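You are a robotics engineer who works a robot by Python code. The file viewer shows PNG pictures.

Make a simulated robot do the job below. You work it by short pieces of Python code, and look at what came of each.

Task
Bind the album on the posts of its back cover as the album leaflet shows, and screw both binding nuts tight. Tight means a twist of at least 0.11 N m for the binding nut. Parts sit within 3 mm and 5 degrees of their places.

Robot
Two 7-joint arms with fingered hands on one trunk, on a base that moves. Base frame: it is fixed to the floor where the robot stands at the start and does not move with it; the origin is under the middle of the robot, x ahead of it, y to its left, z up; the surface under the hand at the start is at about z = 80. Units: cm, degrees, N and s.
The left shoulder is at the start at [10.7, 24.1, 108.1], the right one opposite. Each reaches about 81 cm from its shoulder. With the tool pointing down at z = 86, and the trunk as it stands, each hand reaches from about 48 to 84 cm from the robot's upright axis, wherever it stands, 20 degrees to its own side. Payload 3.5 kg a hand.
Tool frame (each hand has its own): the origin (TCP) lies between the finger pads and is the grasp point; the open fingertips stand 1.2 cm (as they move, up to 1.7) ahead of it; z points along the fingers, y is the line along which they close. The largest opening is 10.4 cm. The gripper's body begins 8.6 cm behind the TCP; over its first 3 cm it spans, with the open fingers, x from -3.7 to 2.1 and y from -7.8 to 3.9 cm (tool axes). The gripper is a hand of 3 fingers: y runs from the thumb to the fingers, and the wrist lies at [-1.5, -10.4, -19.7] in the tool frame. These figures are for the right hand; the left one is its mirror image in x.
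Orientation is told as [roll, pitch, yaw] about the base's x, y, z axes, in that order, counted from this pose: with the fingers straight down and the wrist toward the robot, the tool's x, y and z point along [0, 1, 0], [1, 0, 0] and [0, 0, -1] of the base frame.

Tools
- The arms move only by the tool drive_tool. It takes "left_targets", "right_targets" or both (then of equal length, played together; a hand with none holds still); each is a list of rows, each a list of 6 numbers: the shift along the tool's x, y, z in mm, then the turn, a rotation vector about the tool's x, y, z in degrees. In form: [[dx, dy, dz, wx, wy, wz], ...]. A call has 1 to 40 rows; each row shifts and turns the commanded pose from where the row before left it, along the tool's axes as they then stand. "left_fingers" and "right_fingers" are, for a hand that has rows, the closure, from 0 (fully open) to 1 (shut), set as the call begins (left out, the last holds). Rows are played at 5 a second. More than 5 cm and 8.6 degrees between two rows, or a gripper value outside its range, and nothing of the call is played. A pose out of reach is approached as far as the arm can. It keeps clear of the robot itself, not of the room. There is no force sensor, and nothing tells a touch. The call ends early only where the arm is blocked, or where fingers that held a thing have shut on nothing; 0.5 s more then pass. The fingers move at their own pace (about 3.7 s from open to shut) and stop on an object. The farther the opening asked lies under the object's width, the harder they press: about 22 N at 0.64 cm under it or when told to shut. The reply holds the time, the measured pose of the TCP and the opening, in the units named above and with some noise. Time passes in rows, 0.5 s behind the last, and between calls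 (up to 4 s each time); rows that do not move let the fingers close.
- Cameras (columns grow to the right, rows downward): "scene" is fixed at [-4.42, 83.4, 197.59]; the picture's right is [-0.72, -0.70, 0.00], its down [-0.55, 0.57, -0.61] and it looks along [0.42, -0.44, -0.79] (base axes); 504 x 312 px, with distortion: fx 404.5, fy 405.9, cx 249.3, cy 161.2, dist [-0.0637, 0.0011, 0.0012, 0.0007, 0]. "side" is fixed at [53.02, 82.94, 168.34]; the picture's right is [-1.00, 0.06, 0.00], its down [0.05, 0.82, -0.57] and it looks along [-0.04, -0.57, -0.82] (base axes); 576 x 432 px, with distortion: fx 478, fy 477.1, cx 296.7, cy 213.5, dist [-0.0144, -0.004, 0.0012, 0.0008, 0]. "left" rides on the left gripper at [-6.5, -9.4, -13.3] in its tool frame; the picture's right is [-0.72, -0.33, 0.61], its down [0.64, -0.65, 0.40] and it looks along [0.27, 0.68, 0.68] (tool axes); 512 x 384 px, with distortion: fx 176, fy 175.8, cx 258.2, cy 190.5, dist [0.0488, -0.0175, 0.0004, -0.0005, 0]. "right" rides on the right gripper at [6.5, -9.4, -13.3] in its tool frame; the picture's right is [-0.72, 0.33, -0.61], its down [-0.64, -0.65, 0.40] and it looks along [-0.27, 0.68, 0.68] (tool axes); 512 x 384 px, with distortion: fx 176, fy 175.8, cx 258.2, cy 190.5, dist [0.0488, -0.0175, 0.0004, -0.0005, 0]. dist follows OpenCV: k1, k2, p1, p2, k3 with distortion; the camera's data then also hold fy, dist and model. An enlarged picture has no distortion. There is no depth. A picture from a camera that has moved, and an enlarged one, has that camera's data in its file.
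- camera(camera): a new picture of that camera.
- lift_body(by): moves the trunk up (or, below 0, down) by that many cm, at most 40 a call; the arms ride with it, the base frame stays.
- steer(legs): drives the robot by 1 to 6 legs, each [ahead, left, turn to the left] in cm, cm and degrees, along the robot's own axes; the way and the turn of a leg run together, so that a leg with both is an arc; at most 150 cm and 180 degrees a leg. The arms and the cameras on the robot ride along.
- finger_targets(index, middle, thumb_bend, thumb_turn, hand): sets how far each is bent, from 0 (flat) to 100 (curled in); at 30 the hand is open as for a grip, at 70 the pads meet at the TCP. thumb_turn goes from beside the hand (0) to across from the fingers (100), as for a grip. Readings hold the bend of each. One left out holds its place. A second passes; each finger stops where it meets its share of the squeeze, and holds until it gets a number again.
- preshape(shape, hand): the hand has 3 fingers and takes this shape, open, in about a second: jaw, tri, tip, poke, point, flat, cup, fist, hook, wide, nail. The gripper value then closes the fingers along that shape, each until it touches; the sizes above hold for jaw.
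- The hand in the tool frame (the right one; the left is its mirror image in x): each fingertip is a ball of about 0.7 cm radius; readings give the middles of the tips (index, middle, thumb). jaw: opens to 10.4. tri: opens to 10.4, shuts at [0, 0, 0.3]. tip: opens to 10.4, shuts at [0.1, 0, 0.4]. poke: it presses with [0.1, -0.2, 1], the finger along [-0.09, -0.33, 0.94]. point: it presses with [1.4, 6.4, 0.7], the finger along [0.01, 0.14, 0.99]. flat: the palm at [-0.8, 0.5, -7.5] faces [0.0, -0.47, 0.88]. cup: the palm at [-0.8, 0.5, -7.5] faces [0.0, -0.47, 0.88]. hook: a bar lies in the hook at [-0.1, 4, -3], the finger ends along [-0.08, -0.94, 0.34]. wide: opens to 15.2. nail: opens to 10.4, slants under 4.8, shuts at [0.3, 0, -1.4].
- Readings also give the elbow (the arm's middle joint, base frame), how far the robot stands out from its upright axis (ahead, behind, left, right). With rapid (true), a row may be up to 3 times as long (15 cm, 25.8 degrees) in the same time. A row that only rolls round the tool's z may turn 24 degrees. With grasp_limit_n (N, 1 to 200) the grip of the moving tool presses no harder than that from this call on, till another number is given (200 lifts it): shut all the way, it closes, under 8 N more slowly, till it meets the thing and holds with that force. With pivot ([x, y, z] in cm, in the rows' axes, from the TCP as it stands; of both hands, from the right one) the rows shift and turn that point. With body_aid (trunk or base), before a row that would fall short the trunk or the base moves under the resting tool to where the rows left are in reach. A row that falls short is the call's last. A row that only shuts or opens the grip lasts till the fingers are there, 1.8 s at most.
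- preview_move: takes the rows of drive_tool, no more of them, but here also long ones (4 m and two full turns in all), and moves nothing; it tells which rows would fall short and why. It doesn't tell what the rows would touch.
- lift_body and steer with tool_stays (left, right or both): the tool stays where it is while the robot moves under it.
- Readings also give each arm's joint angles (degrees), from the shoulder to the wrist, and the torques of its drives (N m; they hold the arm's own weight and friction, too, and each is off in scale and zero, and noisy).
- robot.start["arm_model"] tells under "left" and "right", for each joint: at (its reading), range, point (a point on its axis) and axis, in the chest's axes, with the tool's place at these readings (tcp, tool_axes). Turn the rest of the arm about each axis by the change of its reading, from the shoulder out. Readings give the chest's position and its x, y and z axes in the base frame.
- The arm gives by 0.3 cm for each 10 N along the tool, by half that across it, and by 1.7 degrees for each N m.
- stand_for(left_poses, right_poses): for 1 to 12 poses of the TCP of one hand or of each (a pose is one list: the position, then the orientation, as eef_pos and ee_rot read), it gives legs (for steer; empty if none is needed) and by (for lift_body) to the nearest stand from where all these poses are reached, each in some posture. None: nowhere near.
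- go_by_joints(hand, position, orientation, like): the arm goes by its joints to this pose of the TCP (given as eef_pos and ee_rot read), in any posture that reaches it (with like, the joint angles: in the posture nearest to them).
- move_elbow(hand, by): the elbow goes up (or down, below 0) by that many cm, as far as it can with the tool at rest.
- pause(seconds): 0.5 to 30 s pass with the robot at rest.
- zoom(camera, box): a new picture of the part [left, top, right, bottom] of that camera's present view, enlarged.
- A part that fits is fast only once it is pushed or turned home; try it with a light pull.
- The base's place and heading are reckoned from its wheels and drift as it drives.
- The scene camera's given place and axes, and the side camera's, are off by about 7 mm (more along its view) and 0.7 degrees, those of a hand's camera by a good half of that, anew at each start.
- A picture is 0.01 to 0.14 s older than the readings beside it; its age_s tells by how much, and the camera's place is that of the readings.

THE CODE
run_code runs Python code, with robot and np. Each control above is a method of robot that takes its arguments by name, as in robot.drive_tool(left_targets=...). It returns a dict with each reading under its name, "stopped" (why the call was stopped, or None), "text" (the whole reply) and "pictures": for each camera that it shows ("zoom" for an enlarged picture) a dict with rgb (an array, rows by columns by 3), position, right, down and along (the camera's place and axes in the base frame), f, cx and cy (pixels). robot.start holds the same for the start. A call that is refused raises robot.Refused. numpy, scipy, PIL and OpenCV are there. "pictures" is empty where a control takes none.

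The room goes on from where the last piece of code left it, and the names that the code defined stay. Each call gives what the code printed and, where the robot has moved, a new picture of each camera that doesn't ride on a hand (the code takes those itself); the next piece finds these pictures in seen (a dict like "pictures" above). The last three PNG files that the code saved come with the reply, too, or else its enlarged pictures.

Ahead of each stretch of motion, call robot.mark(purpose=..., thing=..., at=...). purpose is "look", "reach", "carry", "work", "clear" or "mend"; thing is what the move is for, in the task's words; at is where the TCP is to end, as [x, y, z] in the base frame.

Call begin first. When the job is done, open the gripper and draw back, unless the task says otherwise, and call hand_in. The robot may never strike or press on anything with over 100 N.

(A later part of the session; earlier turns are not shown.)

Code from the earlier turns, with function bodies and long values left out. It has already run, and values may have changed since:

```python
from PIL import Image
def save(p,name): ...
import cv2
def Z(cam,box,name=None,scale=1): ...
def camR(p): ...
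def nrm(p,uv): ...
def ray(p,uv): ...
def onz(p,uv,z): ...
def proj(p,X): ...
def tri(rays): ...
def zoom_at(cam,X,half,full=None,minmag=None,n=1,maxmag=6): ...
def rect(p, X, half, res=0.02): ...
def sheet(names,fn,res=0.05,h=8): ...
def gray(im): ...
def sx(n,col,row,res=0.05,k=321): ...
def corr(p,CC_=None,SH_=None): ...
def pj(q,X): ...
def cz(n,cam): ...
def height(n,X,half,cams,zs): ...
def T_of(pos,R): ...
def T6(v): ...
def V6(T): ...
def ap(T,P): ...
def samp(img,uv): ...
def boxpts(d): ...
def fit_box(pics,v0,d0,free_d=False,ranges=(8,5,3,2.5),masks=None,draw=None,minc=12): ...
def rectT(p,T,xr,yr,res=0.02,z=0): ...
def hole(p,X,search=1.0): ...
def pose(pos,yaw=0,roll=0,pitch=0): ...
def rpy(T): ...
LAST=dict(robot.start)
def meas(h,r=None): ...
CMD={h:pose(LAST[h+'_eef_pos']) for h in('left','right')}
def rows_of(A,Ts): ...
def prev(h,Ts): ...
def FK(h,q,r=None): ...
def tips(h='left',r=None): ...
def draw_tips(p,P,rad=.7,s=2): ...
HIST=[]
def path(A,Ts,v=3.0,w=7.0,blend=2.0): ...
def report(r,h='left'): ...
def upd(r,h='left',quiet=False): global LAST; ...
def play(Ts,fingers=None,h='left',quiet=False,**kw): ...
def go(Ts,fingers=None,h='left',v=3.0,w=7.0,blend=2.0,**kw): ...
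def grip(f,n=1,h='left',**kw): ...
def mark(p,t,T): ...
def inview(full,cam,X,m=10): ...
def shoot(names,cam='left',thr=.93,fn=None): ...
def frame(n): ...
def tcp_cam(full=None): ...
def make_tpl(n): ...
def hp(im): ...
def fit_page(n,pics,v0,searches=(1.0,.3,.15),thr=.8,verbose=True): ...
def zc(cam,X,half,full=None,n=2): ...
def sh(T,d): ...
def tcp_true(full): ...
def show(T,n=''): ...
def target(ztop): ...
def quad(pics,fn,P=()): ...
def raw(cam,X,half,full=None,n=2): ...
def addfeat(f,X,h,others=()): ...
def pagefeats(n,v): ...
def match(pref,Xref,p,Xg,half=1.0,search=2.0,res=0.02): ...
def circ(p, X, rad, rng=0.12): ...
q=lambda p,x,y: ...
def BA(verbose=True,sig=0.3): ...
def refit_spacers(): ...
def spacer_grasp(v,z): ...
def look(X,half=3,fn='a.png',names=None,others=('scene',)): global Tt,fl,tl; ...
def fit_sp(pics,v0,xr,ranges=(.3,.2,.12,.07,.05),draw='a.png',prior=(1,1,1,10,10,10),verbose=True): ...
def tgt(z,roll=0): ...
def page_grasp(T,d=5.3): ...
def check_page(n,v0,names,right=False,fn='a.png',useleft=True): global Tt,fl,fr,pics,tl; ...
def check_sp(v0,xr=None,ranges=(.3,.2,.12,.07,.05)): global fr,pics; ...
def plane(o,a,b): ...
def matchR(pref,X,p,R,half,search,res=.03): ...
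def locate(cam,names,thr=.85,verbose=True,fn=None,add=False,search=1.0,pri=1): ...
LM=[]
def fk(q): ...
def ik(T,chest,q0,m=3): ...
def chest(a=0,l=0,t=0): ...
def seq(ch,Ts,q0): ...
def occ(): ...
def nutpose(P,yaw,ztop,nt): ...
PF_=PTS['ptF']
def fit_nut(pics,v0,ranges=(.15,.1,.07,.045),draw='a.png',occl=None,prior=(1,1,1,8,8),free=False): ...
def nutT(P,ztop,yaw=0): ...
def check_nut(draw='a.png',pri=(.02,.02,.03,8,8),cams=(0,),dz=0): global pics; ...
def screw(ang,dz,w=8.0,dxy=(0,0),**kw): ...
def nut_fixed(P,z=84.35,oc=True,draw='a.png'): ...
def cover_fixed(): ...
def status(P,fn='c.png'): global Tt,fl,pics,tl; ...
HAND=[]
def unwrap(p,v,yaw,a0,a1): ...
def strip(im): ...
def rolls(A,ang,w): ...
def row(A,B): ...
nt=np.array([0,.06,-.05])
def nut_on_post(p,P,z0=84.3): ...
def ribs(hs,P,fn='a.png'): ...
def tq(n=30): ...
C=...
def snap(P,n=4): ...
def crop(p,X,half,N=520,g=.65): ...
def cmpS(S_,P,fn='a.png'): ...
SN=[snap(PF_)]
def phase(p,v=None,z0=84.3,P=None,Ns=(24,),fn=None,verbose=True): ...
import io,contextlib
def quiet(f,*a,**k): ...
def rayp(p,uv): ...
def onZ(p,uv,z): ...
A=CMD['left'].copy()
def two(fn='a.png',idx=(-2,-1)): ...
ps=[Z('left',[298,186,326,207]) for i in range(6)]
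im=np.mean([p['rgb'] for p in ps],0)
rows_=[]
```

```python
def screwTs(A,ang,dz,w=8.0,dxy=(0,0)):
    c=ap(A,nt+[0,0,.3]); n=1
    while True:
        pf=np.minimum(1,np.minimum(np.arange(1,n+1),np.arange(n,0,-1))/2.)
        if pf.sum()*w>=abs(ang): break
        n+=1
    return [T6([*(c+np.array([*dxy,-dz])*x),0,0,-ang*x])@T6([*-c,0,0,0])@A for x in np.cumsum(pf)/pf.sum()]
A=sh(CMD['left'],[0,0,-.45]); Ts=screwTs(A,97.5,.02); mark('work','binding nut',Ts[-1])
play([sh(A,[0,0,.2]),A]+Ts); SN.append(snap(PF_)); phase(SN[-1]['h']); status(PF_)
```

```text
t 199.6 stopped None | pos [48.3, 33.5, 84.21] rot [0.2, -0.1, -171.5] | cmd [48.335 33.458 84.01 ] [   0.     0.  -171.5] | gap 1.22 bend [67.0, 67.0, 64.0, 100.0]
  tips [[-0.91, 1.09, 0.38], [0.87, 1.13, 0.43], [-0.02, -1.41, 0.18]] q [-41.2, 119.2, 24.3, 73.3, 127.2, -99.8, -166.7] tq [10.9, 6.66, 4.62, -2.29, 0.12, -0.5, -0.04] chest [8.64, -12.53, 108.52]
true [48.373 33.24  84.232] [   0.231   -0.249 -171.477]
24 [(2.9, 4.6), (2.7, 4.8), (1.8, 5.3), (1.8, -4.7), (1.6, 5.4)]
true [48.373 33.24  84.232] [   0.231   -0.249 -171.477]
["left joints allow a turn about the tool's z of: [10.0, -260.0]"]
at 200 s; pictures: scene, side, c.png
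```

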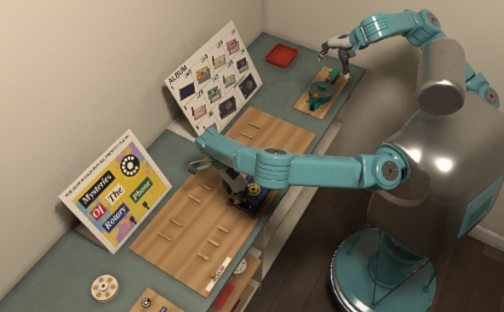

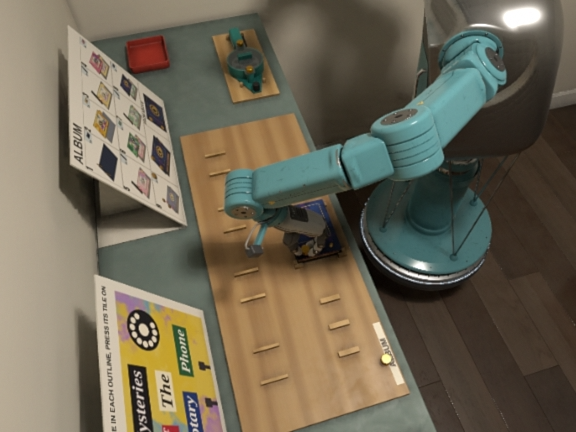

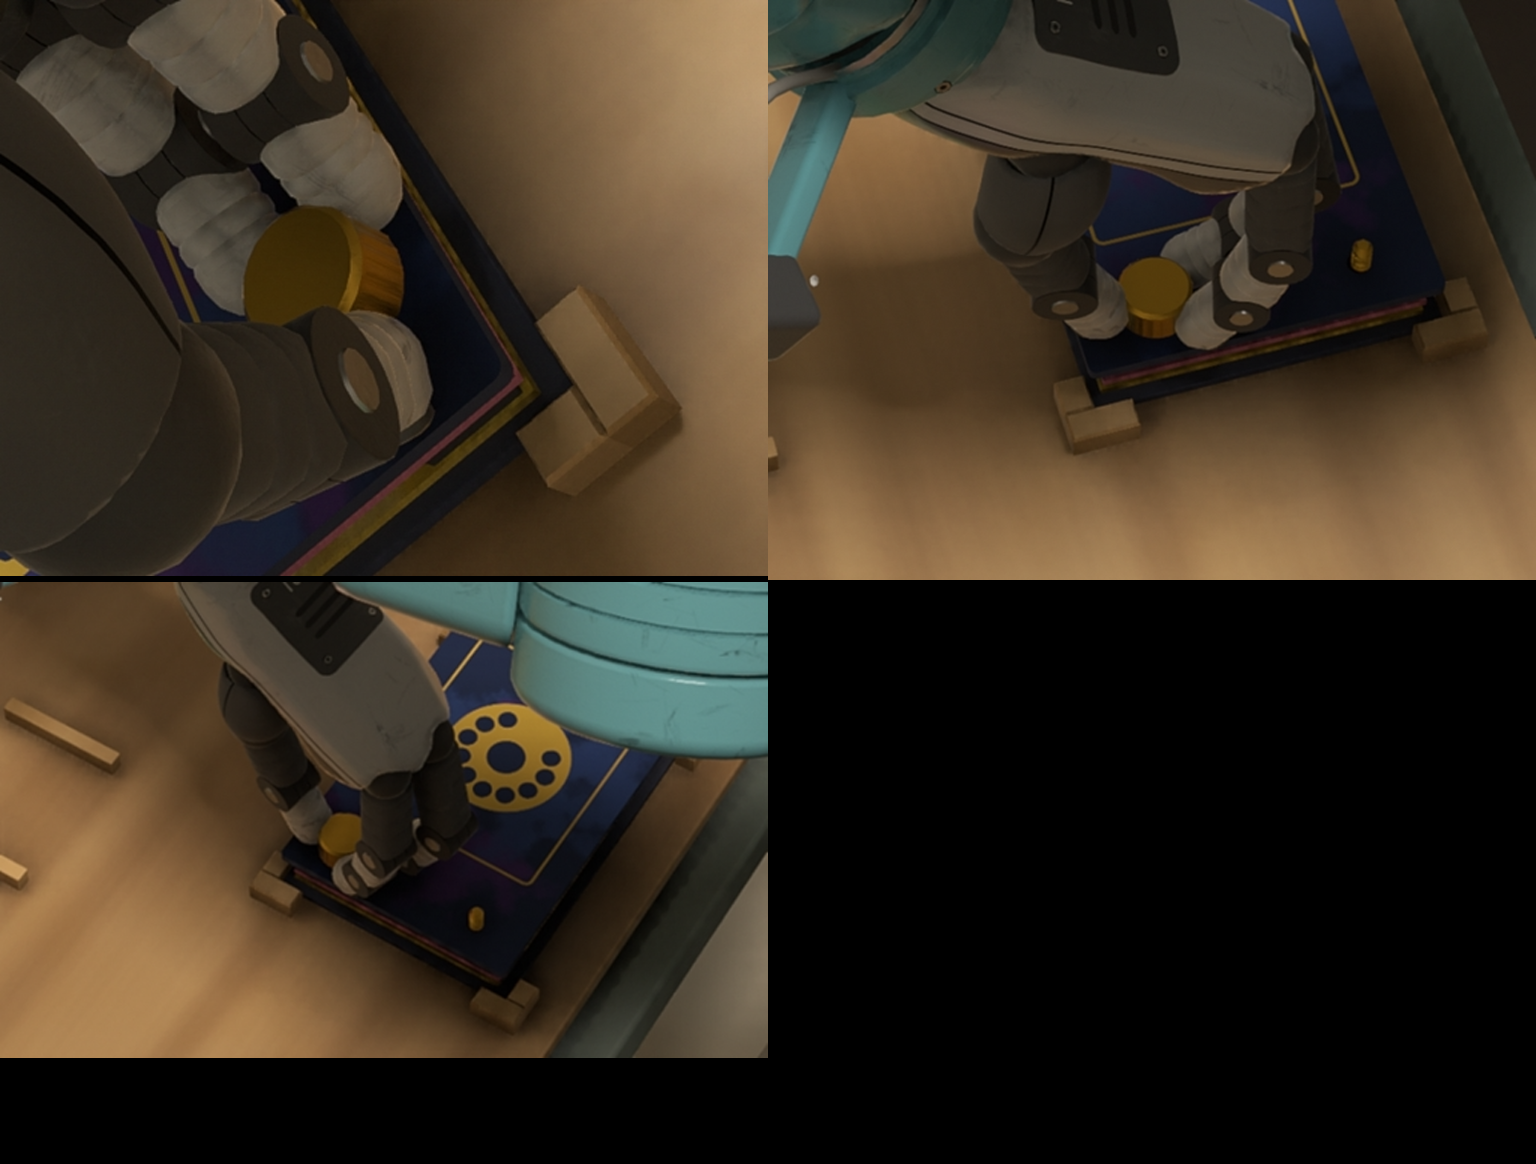

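```python
def regrip(cxy,yaw0,yaw1,z,N=12):
    A0=nutpose(cxy,yaw0,z+.05+.1,nt); A1=nutpose(cxy,yaw1,z+.05,nt); A0[:2,3]=A1[:2,3]
    mark('reach','binding nut',A1)
    play([CMD['left']]*3+[A0]+rolls(A0,yaw0-yaw1,16),0.68)
    mark('work','binding nut',A1)
    play([A1]*6,1,grasp_limit_n=N)
cF=np.array([48.275,33.45])
regrip(cF,-171.5,100,84.08)
SN.append(snap(PF_)); phase(SN[-1]['h'])
screw(82.5,.02); SN.append(snap(PF_)); phase(SN[-1]['h']); cmpS([SN[1],SN[-1]],PF_); status(PF_)
```

```text
t 205.8 stopped None | pos [48.43, 33.42, 84.39] rot [-0.2, -0.1, 100.0] | cmd [48.285 33.391 84.18 ] [  0.   0. 100.] | gap 3.37 bend [57.0, 57.0, 57.0, 100.0]
  tips [[-0.95, 2.37, 0.32], [0.89, 2.36, 0.37], [0.05, -2.5, 0.28]] q [-23.0, 107.0, 19.5, 114.4, 72.8, -97.6, 144.5] tq [8.06, 7.73, 5.27, -0.95, -0.45, -0.47, 0.01] chest [8.68, -12.53, 108.82]
t 208.1 stopped None | pos [48.31, 33.41, 84.18] rot [-0.2, -0.2, 100.0] | cmd [48.285 33.391 84.08 ] [  0.   0. 100.] | gap 1.22 bend [67.0, 67.0, 65.0, 100.0]
  tips [[-0.92, 1.15, 0.36], [0.9, 1.24, 0.43], [-0.03, -1.36, 0.31]] q [-23.2, 107.0, 19.5, 114.4, 72.6, -97.4, 144.5] tq [8.13, 8.53, 5.66, -1.23, -0.4, -0.33, 0.05] chest [8.68, -12.52, 108.82]
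true [48.236 33.459 84.182] [ -0.288  -0.173 100.567]
24 [(3.3, 4.5), (3.0, 3.8), (2.0, 1.8), (4.6, -6.1), (1.5, 5.2)]
t 210.9 stopped None | pos [48.29, 33.51, 84.26] rot [-0.1, -0.5, 17.8] | cmd [48.218 33.432 84.06 ] [ 0.   0.  17.5] | gap 1.26 bend [67.0, 67.0, 64.0, 100.0]
  tips [[-0.92, 1.15, 0.36], [0.9, 1.11, 0.4], [-0.1, -1.44, 0.21]] q [-23.8, 57.2, 48.7, 126.2, 50.0, -78.8, 36.2] tq [2.66, 8.1, 6.22, 1.11, -0.3, 0.68, 0.0] chest [8.69, -12.53, 108.82]
true [48.269 33.412 84.282] [ 2.565  0.475 18.497]
24 [(3.8, -4.7), (2.3, -4.3), (0.3, -3.3), (1.9, 1.5), (1.3, -4.0)]
true [48.269 33.411 84.282] [ 2.572  0.477 18.499]
["left joints allow a turn about the tool's z of: [200.0, -70.0]"]
at 211 s; pictures: scene, side, a.png, c.png
```

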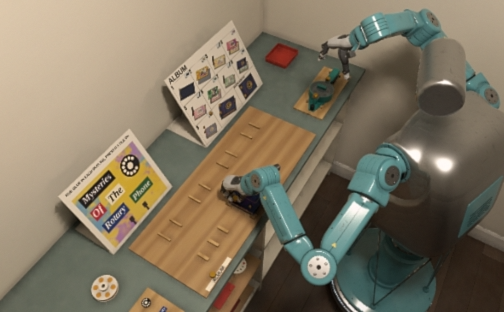

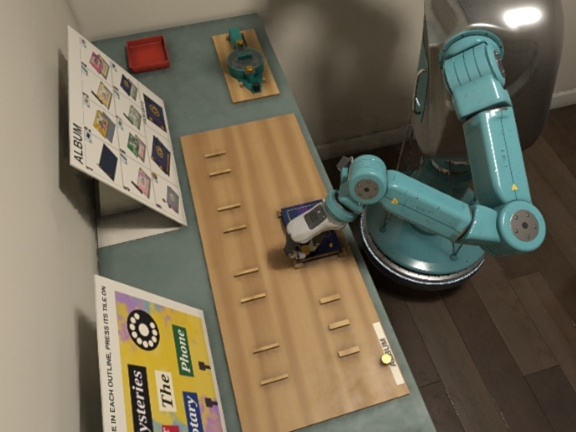

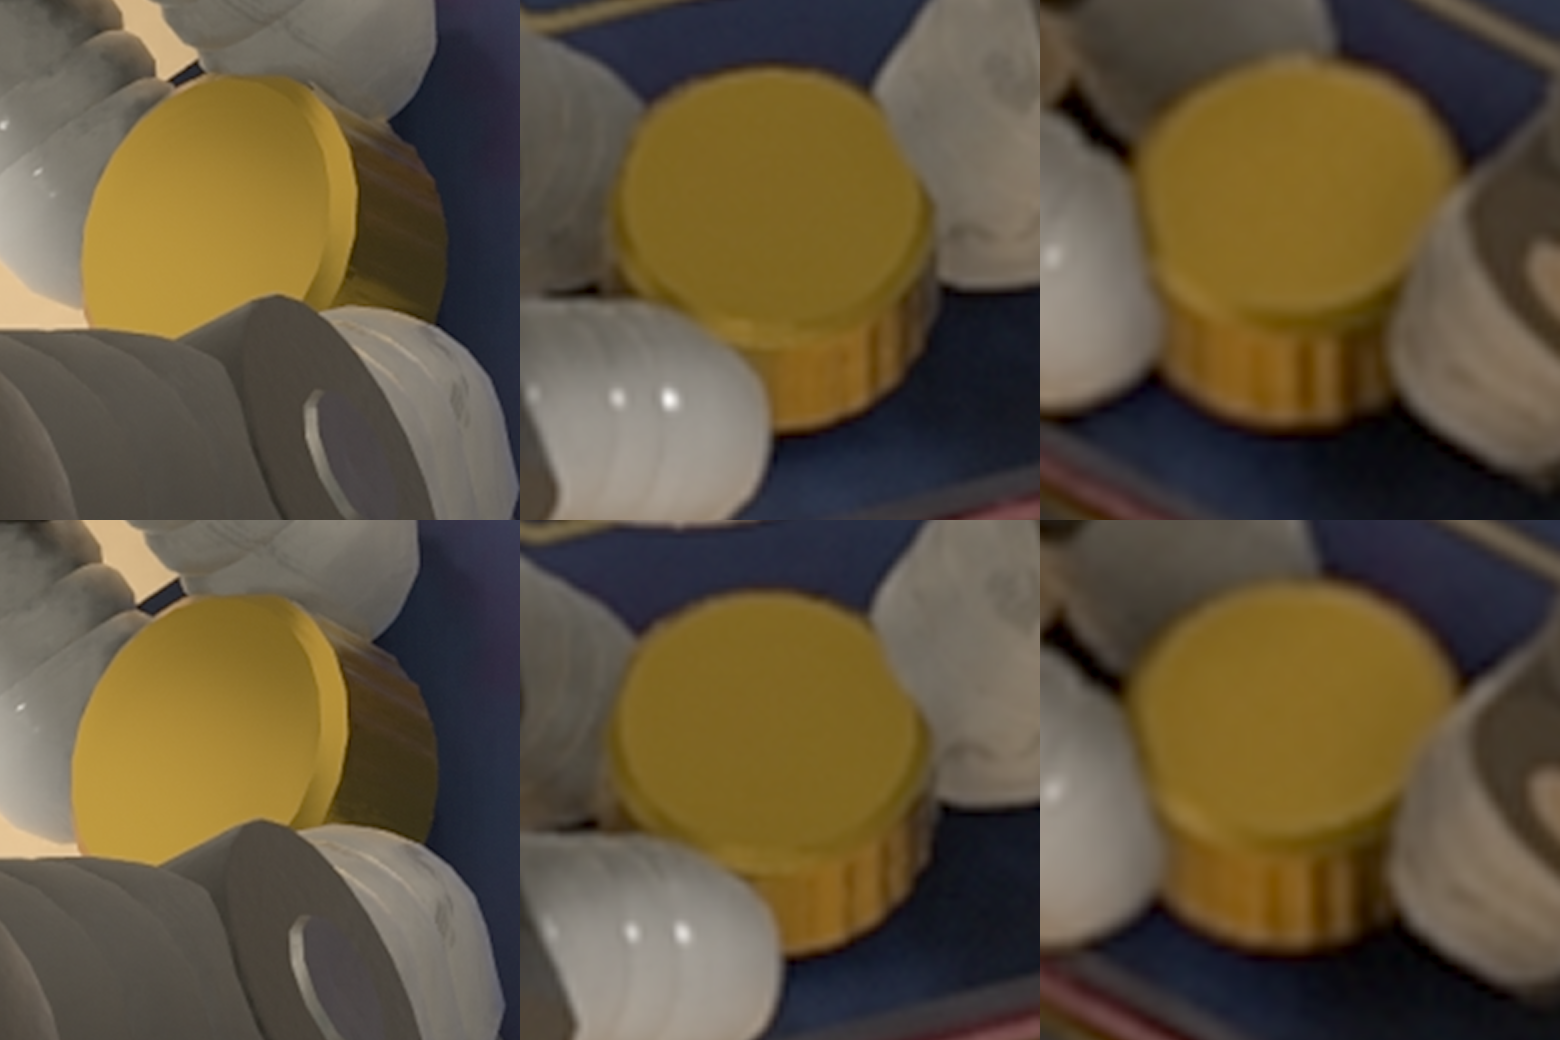

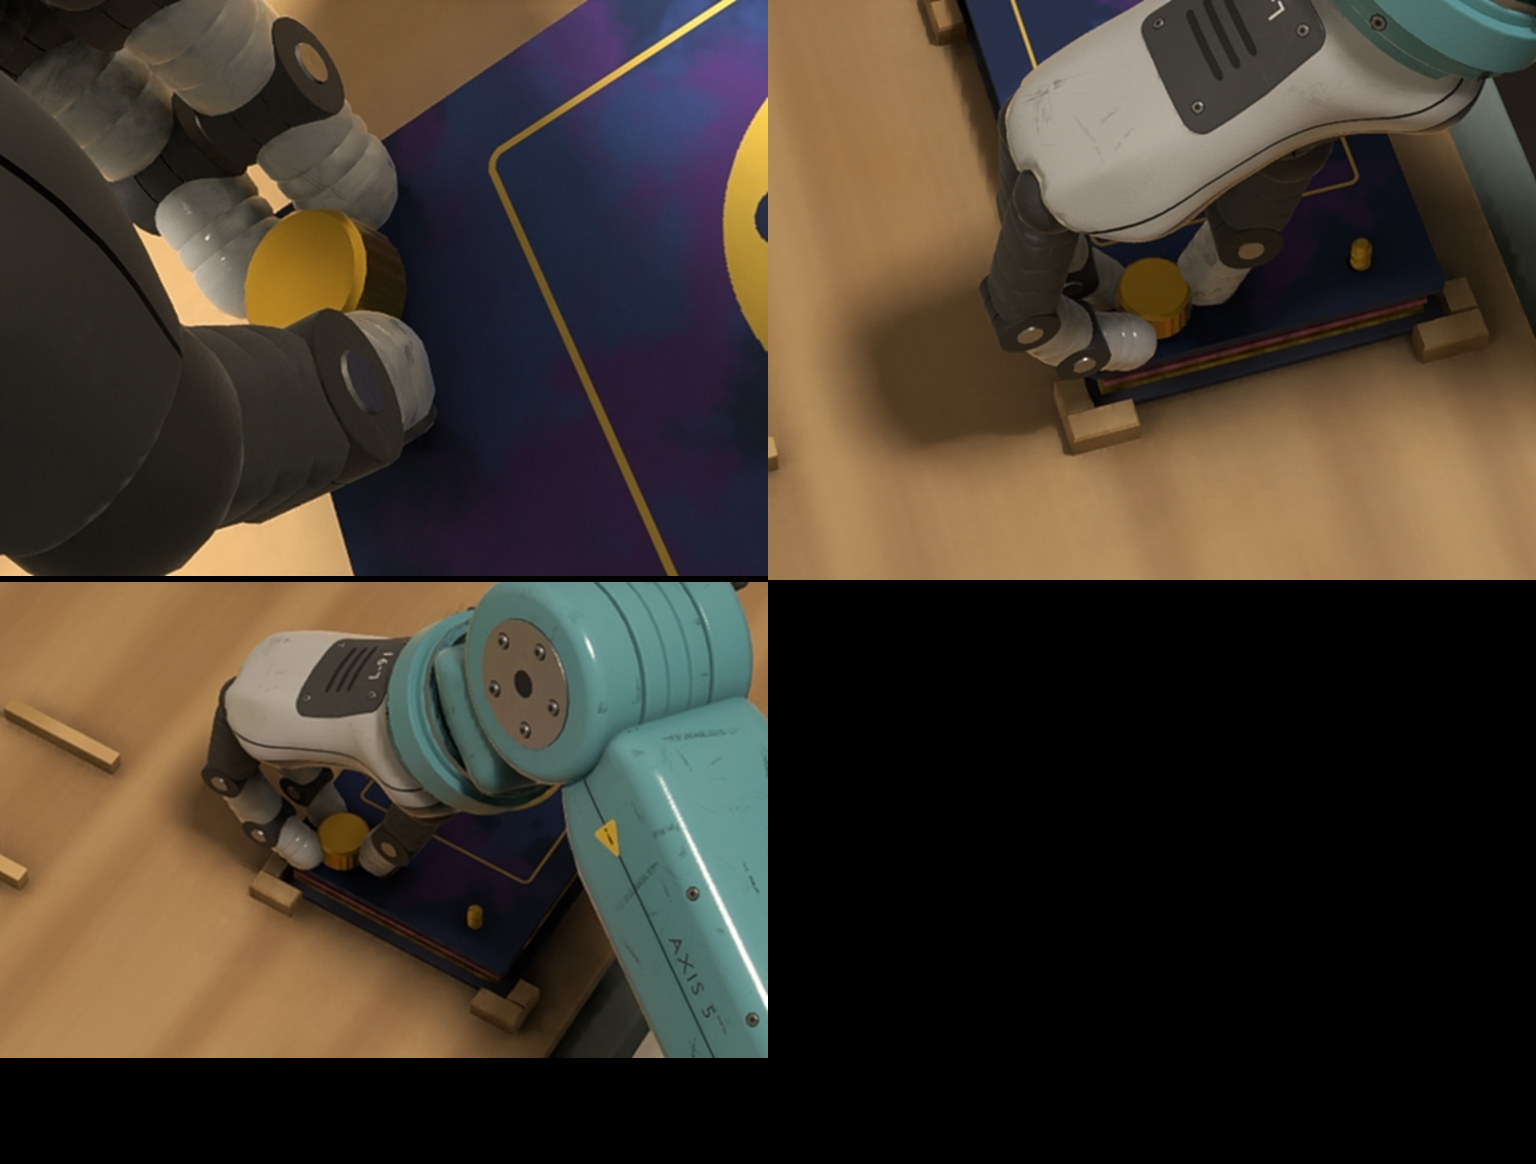

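```python
g_=ap(tgt(82.85),[0,-4.5,0])
pp=[zc('side',g_,7,n=3),zc('scene',g_,7,n=3)]
Image.fromarray(np.hstack([crop(p,g_,8,760,.7) for p in pp])).save('a.png'); cover_fixed(); C('left','b.png')
```

```text
cover pose [45.633 32.775 83.022  0.517  0.315 12.275] n [4, 3] med res 0.09
at 211 s; pictures: a.png, b.png
```

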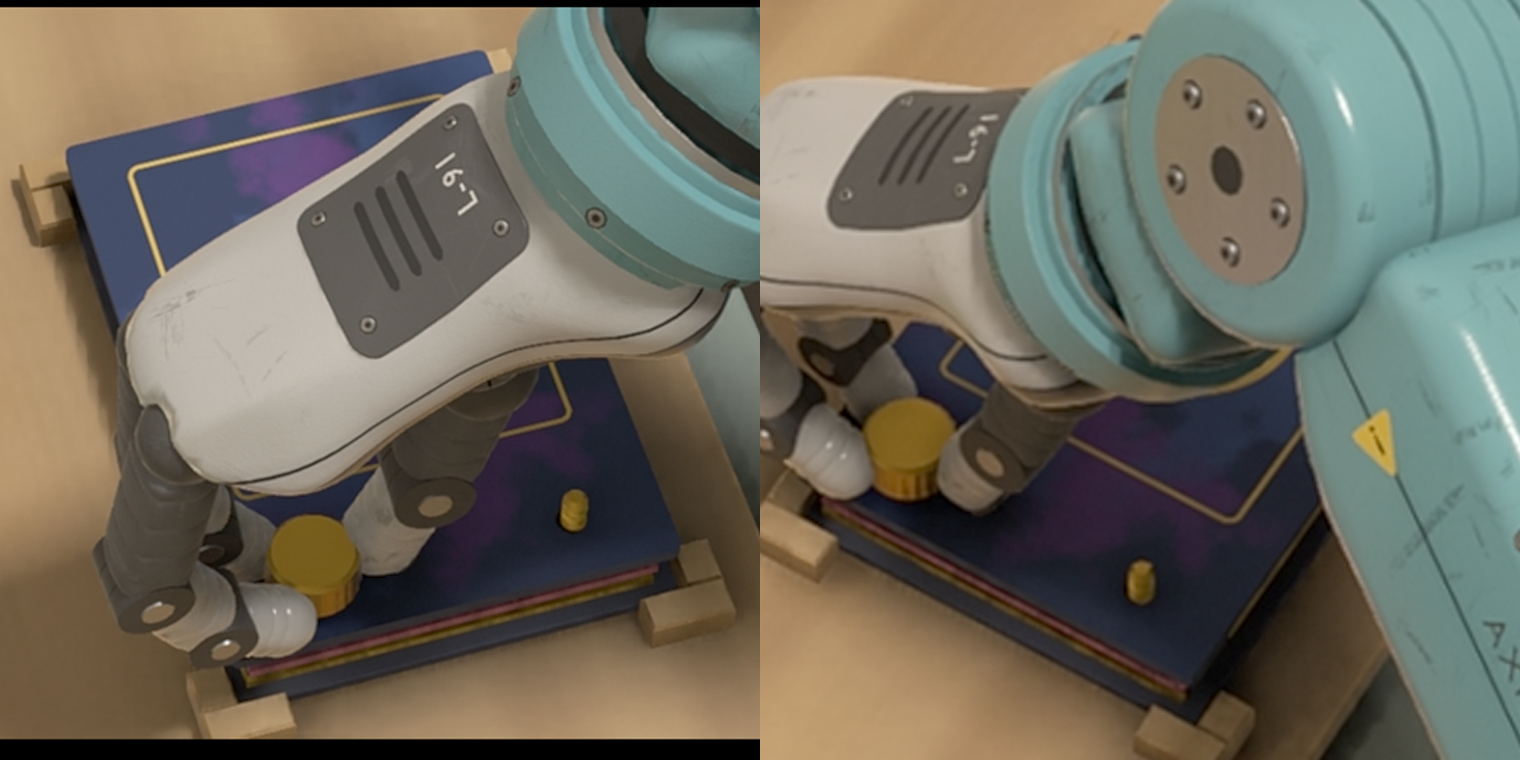

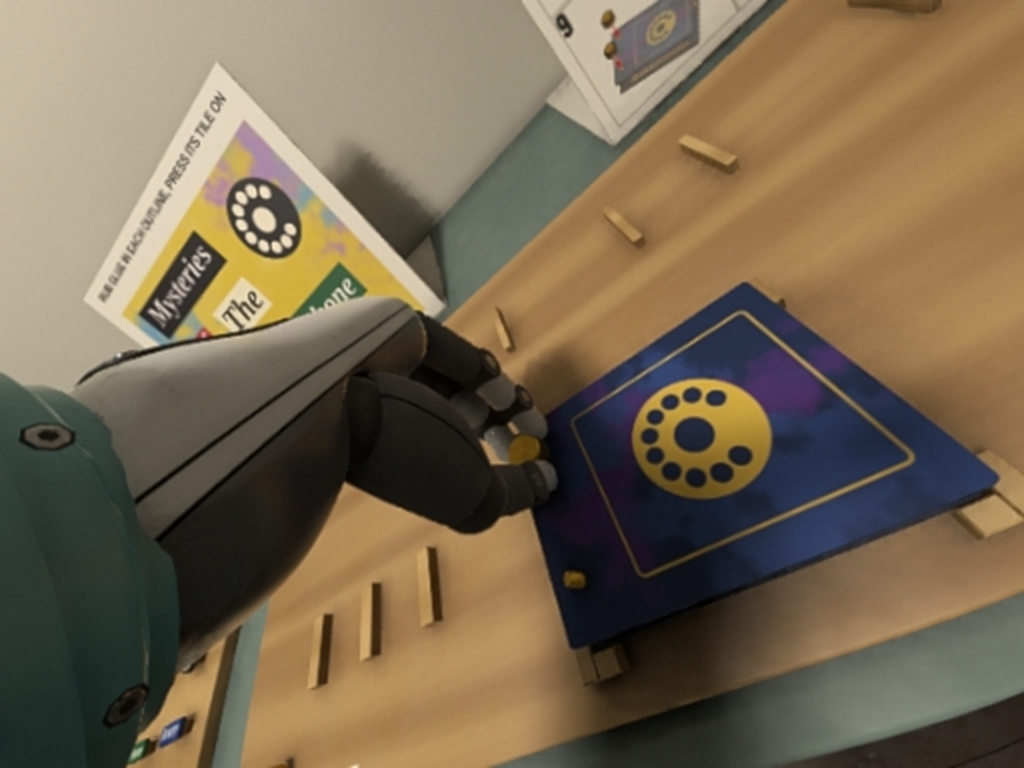

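```python
Ts=screwTs(CMD['left'],22.5,.02,w=5)
play([CMD['left']]*2+Ts,1,grasp_limit_n=22)
def snap(P,n=4):
    f_=locate('left',LM+['lab'],verbose=False); T_=tcp_true(f_); show(T_,'true')
    hs=[Z('left',[236,202,294,246]) for i in range(n)]; h=hs[0]; h['rgb']=np.mean([x['rgb'] for x in hs],0); h['cam']='left'; h['shot']=f_['shot']
    return dict(h=corr(h),side=zc('side',P,2.6,n=n),scene=zc('scene',P,2.6,n=n),T=T_,cmd=CMD['left'].copy(),tips=np.array(LAST['left_fingertips']))
SN.append(snap(PF_)); phase(SN[-1]['h']); cmpS(SN[-2:],PF_)
```

```text
t 212.9 stopped None | pos [48.26, 33.51, 84.21] rot [-0.1, -0.4, -4.7] | cmd [48.215 33.455 84.04 ] [ 0.  0. -5.] | gap 0.95 bend [68.0, 68.0, 65.0, 100.0]
  tips [[-1.01, 0.99, 0.39], [0.9, 1.11, 0.4], [-0.18, -1.19, 0.22]] q [-25.3, 56.4, 53.0, 119.2, 67.0, -71.9, 6.4] tq [2.52, 9.09, 6.11, 1.6, 0.01, 0.65, 0.11] chest [8.68, -12.53, 108.82]
true [48.172 33.384 84.219] [-0.117 -0.427 -4.651]
24 [(1.9, 6.9), (1.9, 5.9), (2.1, 4.7), (3.5, -5.0), (1.5, 7.3)]
at 213 s; pictures: scene, side, a.png
```

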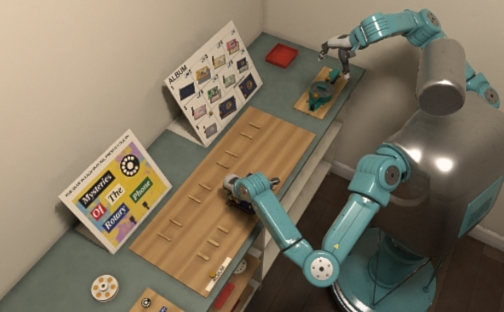

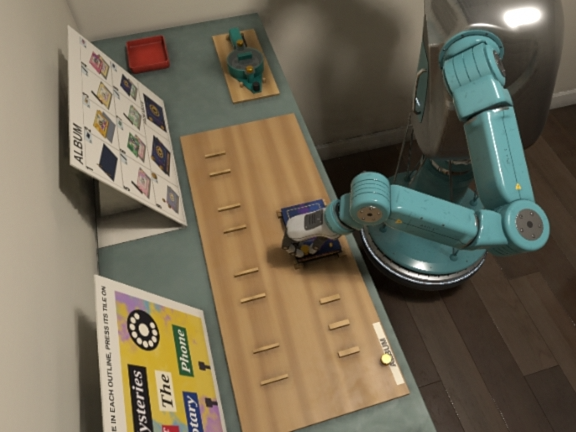

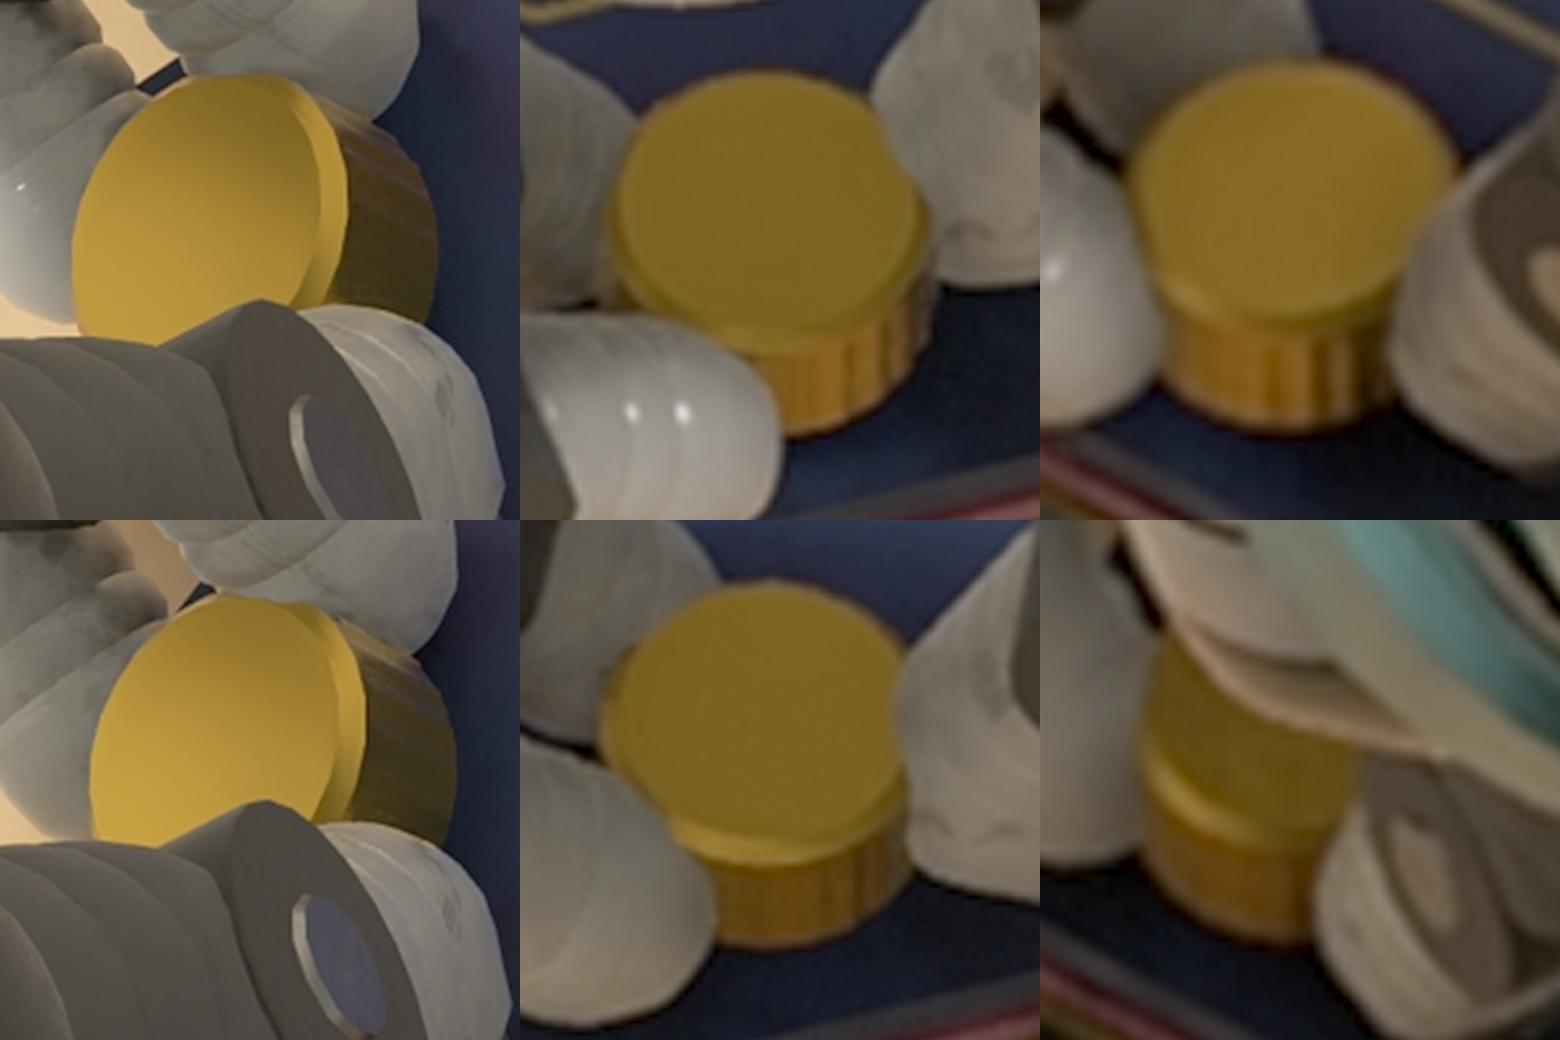

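```python
screw(9,.02,w=4)
SN.append(snap(PF_)); phase(SN[-1]['h']); cmpS(SN[-2:],PF_)
def sidestrips(S_,P,fn='b.png',cams=('side',)):
    rows_=[]
    for c in cams:
        for s in S_:
            v=quiet(fit_nut,[s[c]],[P[0],P[1],84.3,0,0],prior=(.3,.3,.003,.1,.1),draw=None); rows_.append(strip(unwrap(s[c],v,100 if c=='side' else 135,-80,80)))
    Image.fromarray(np.vstack(rows_)).resize((1280,int(1.2*sum(r.shape[0] for r in rows_)))).save(fn)
sidestrips(SN[-3:],(48.29,33.29))
```

```text
t 214.0 stopped None | pos [48.25, 33.52, 84.23] rot [0.1, -0.5, -13.9] | cmd [48.217 33.465 84.02 ] [  0.   0. -14.] | gap 0.89 bend [68.0, 68.0, 65.0, 100.0]
  tips [[-1.01, 0.99, 0.39], [0.9, 1.11, 0.4], [-0.18, -1.19, 0.22]] q [-25.0, 57.1, 53.5, 115.6, 74.2, -71.2, -5.9] tq [2.57, 9.58, 5.74, 0.96, 0.15, 0.59, -0.05] chest [8.67, -12.53, 108.82]
true [48.284 33.45  84.219] [  0.129  -0.54  -13.898]
24 [(2.0, -7.1), (3.3, 7.0), (1.3, -4.1), (4.1, 2.6), (1.1, 6.0)]
at 214 s; pictures: scene, side, a.png, b.png
```

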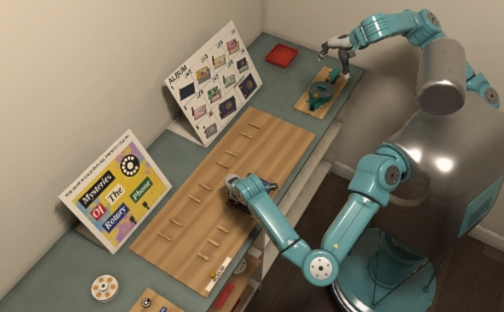

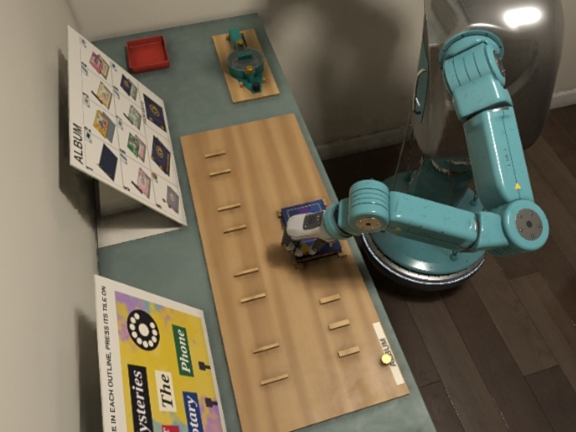

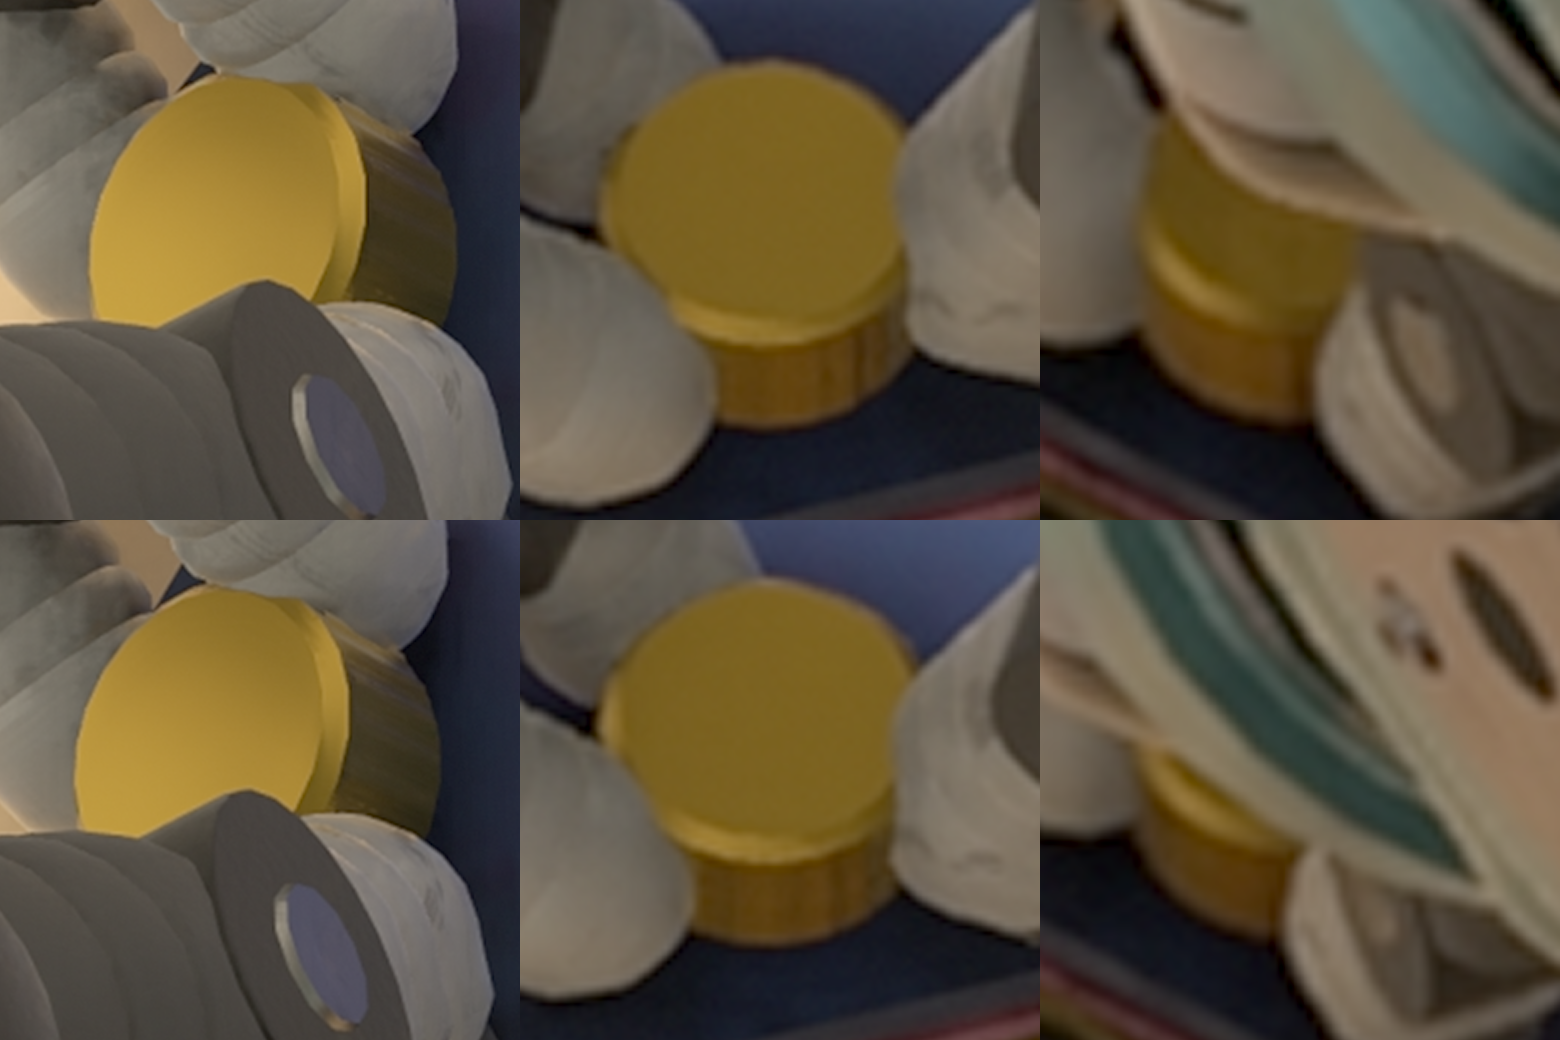

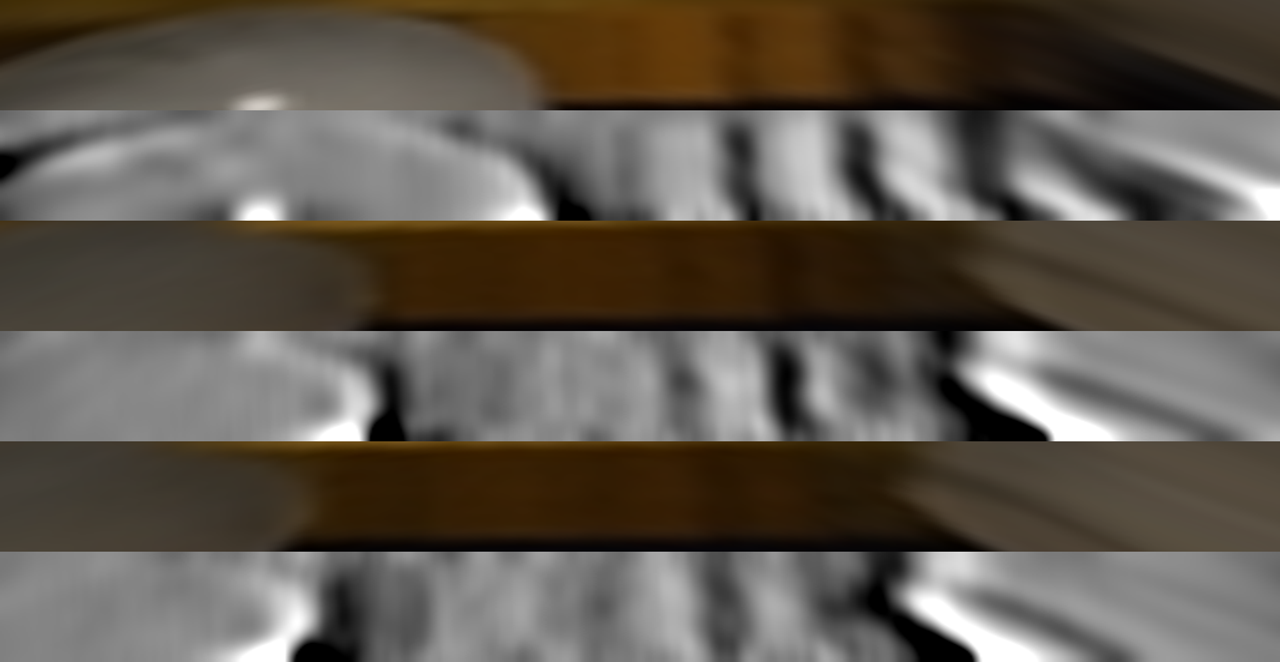

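```python
screw(67.5,.02); SN.append(snap(PF_)); phase(SN[-1]['h']); status(PF_)
rows_=[]
for i in (1,7,10,-1):
    p=corr(HAND[i]); v=quiet(fit_nut,[p],[48.29,33.4,84.3,0,0],ranges=(.25,.15,.1,.07,.045),prior=(.3,.3,.003,5,5),draw=None)
    rows_.append(crop(p,ap(T6([*v,0]),[-.9,-.1,-1.03]),.9,384,.45)); print(v)
Image.fromarray(np.hstack(rows_)).save('b.png')
```

```text
t 216.4 stopped None | pos [48.39, 33.47, 84.22] rot [0.1, -0.5, -81.3] | cmd [48.266 33.509 84.   ] [  0.    0.  -81.5] | gap 1.07 bend [67.0, 68.0, 65.0, 100.0]
  tips [[-0.8, 1.15, 0.46], [0.97, 1.02, 0.41], [-0.21, -1.3, 0.19]] q [-13.1, 81.1, 28.9, 82.4, 119.2, -86.2, -84.5] tq [5.64, 12.25, 6.46, 0.43, 0.82, 0.15, 0.09] chest [8.61, -12.37, 108.6]
true [48.376 33.399 84.161] [  0.101  -0.517 -81.506]
24 [(3.5, -3.0), (4.0, -5.2), (2.4, -3.8), (1.3, 6.4), (2.2, -4.4)]
true [48.396 33.426 84.184] [  0.137  -0.458 -81.52 ]
["left joints allow a turn about the tool's z of: [100.0, -270.0]"]
[48.334 33.319 84.301  0.284 -0.064]
[48.272 33.438 84.3    0.32   1.59 ]
[48.349 33.368 84.3    1.328 -0.118]
[48.405 33.368 84.3    1.099  0.415]
at 216 s; pictures: scene, side, c.png, b.png
```

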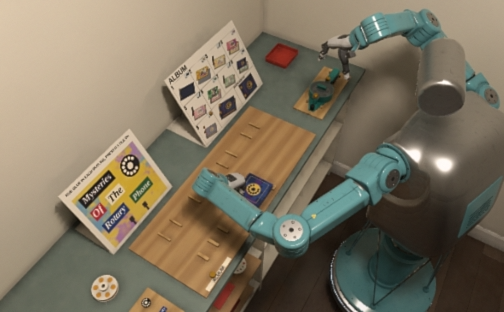

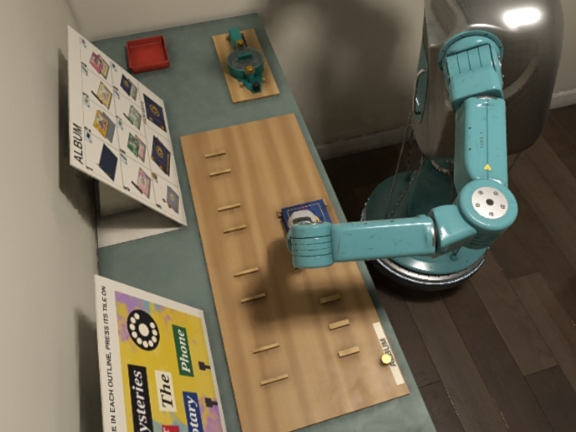

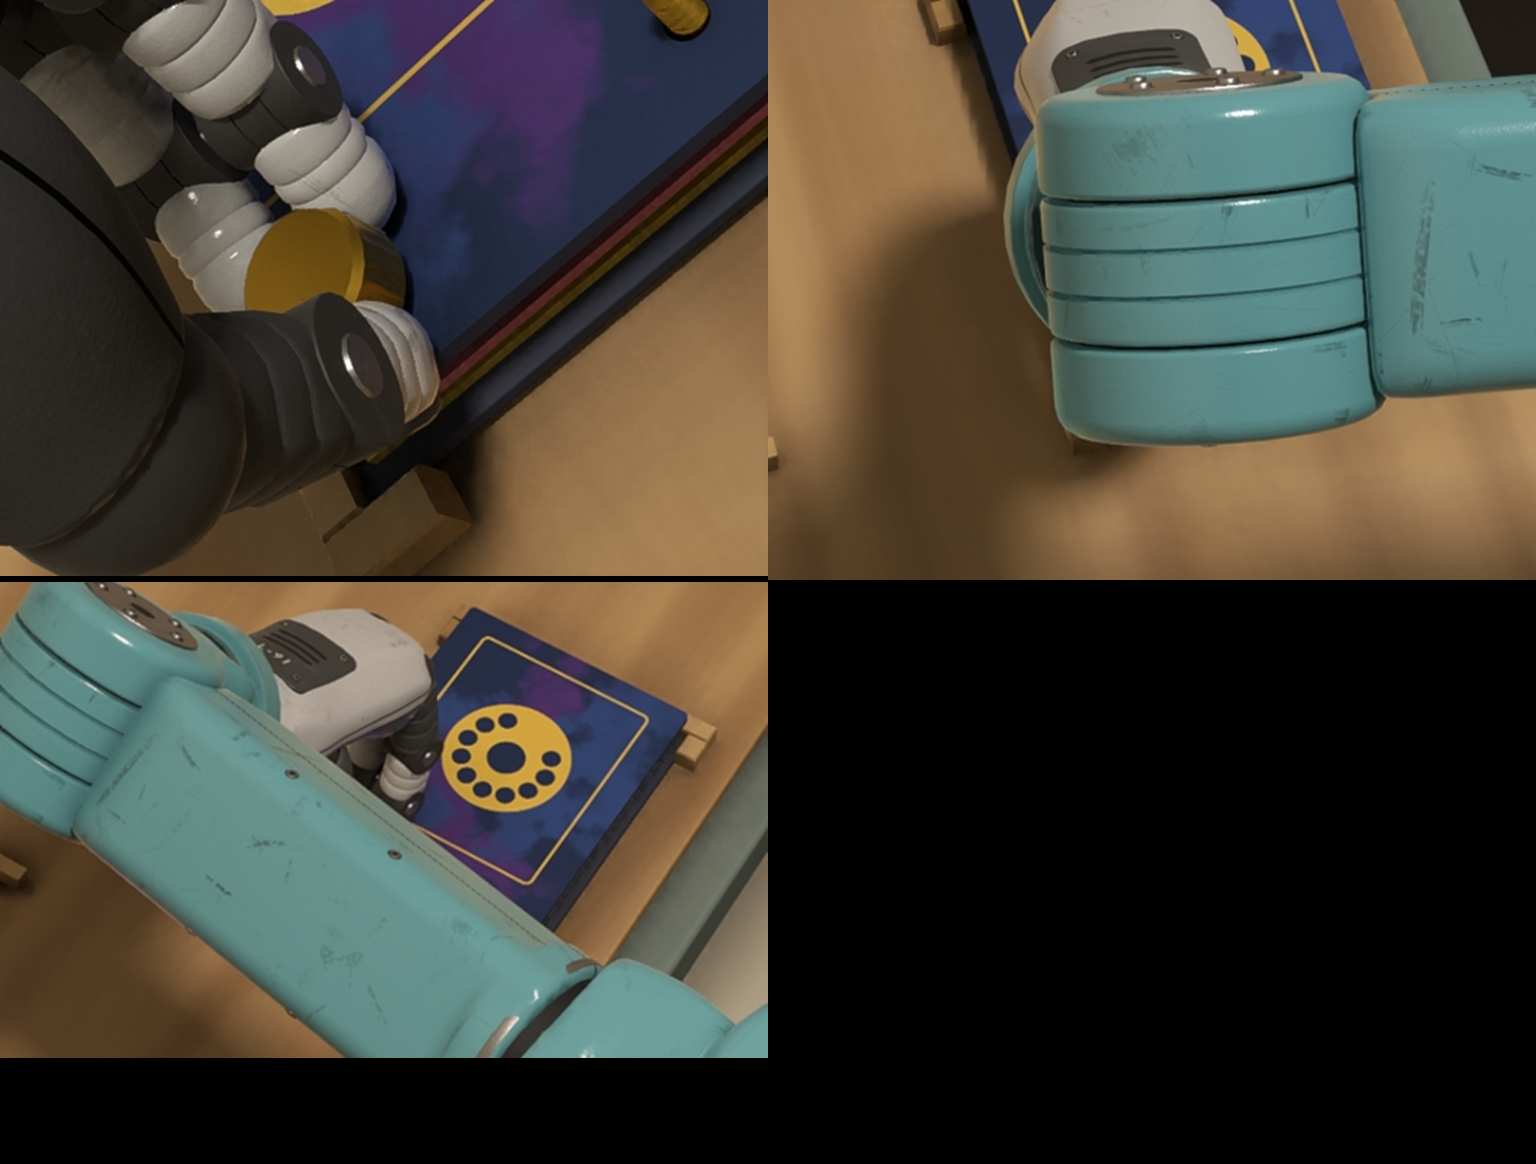

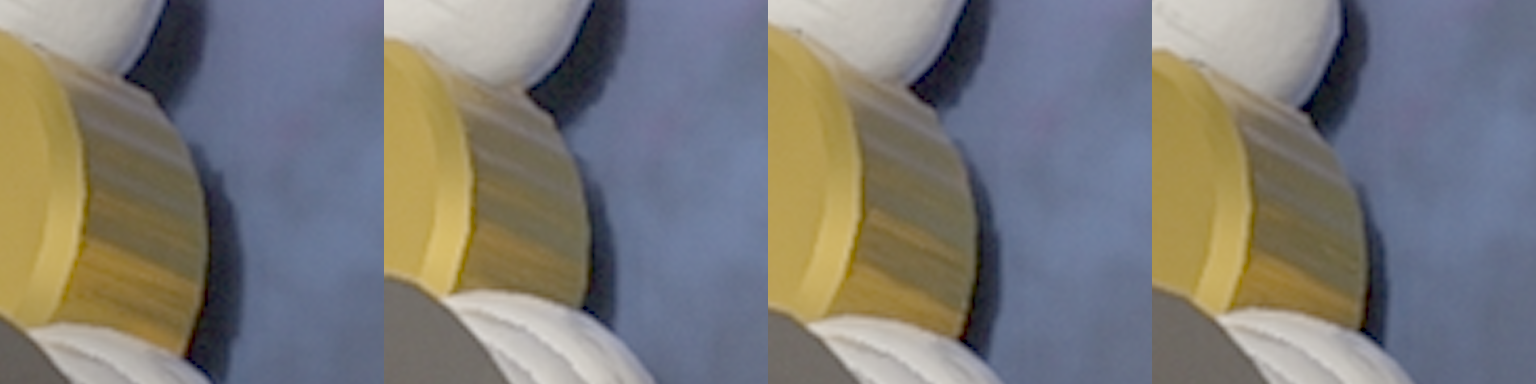

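```python
screw(37.5,.02,w=6); SN.append(snap(PF_)); phase(SN[-1]['h']); status(PF_)
def lag(t): t=np.array(t); return np.degrees(((t[0,0]+t[1,0])/2-t[2,0])/2.45).round(1)
print([lag(s['tips']) for s in SN])
```

```text
t 218.5 stopped None | pos [48.42, 33.45, 84.25] rot [0.2, -0.1, -119.1] | cmd [48.304 33.502 83.98 ] [   0.    0. -119.] | gap 0.97 bend [68.0, 68.0, 65.0, 100.0]
  tips [[-0.88, 1.03, 0.23], [0.89, 1.0, 0.37], [0.03, -1.27, 0.14]] q [-33.2, 107.8, 20.4, 70.0, 142.7, -90.9, -129.0] tq [9.3, 8.5, 5.46, -1.74, 0.63, -0.03, -0.03] chest [8.59, -12.37, 108.61]
true [48.423 33.302 84.193] [   0.23    -0.149 -119.349]
24 [(3.9, -7.2), (2.7, 6.2), (1.8, 4.2), (3.0, -3.6), (1.6, -7.4)]
true [48.397 33.365 84.177] [   0.292   -0.129 -119.403]
["left joints allow a turn about the tool's z of: [70.0, -200.0]"]
[2.9, -0.2, 1.1, -2.2, -0.0, 0.5, 2.1, 2.9, 2.9, 6.9, -0.6]
at 219 s; pictures: scene, side, c.png
```

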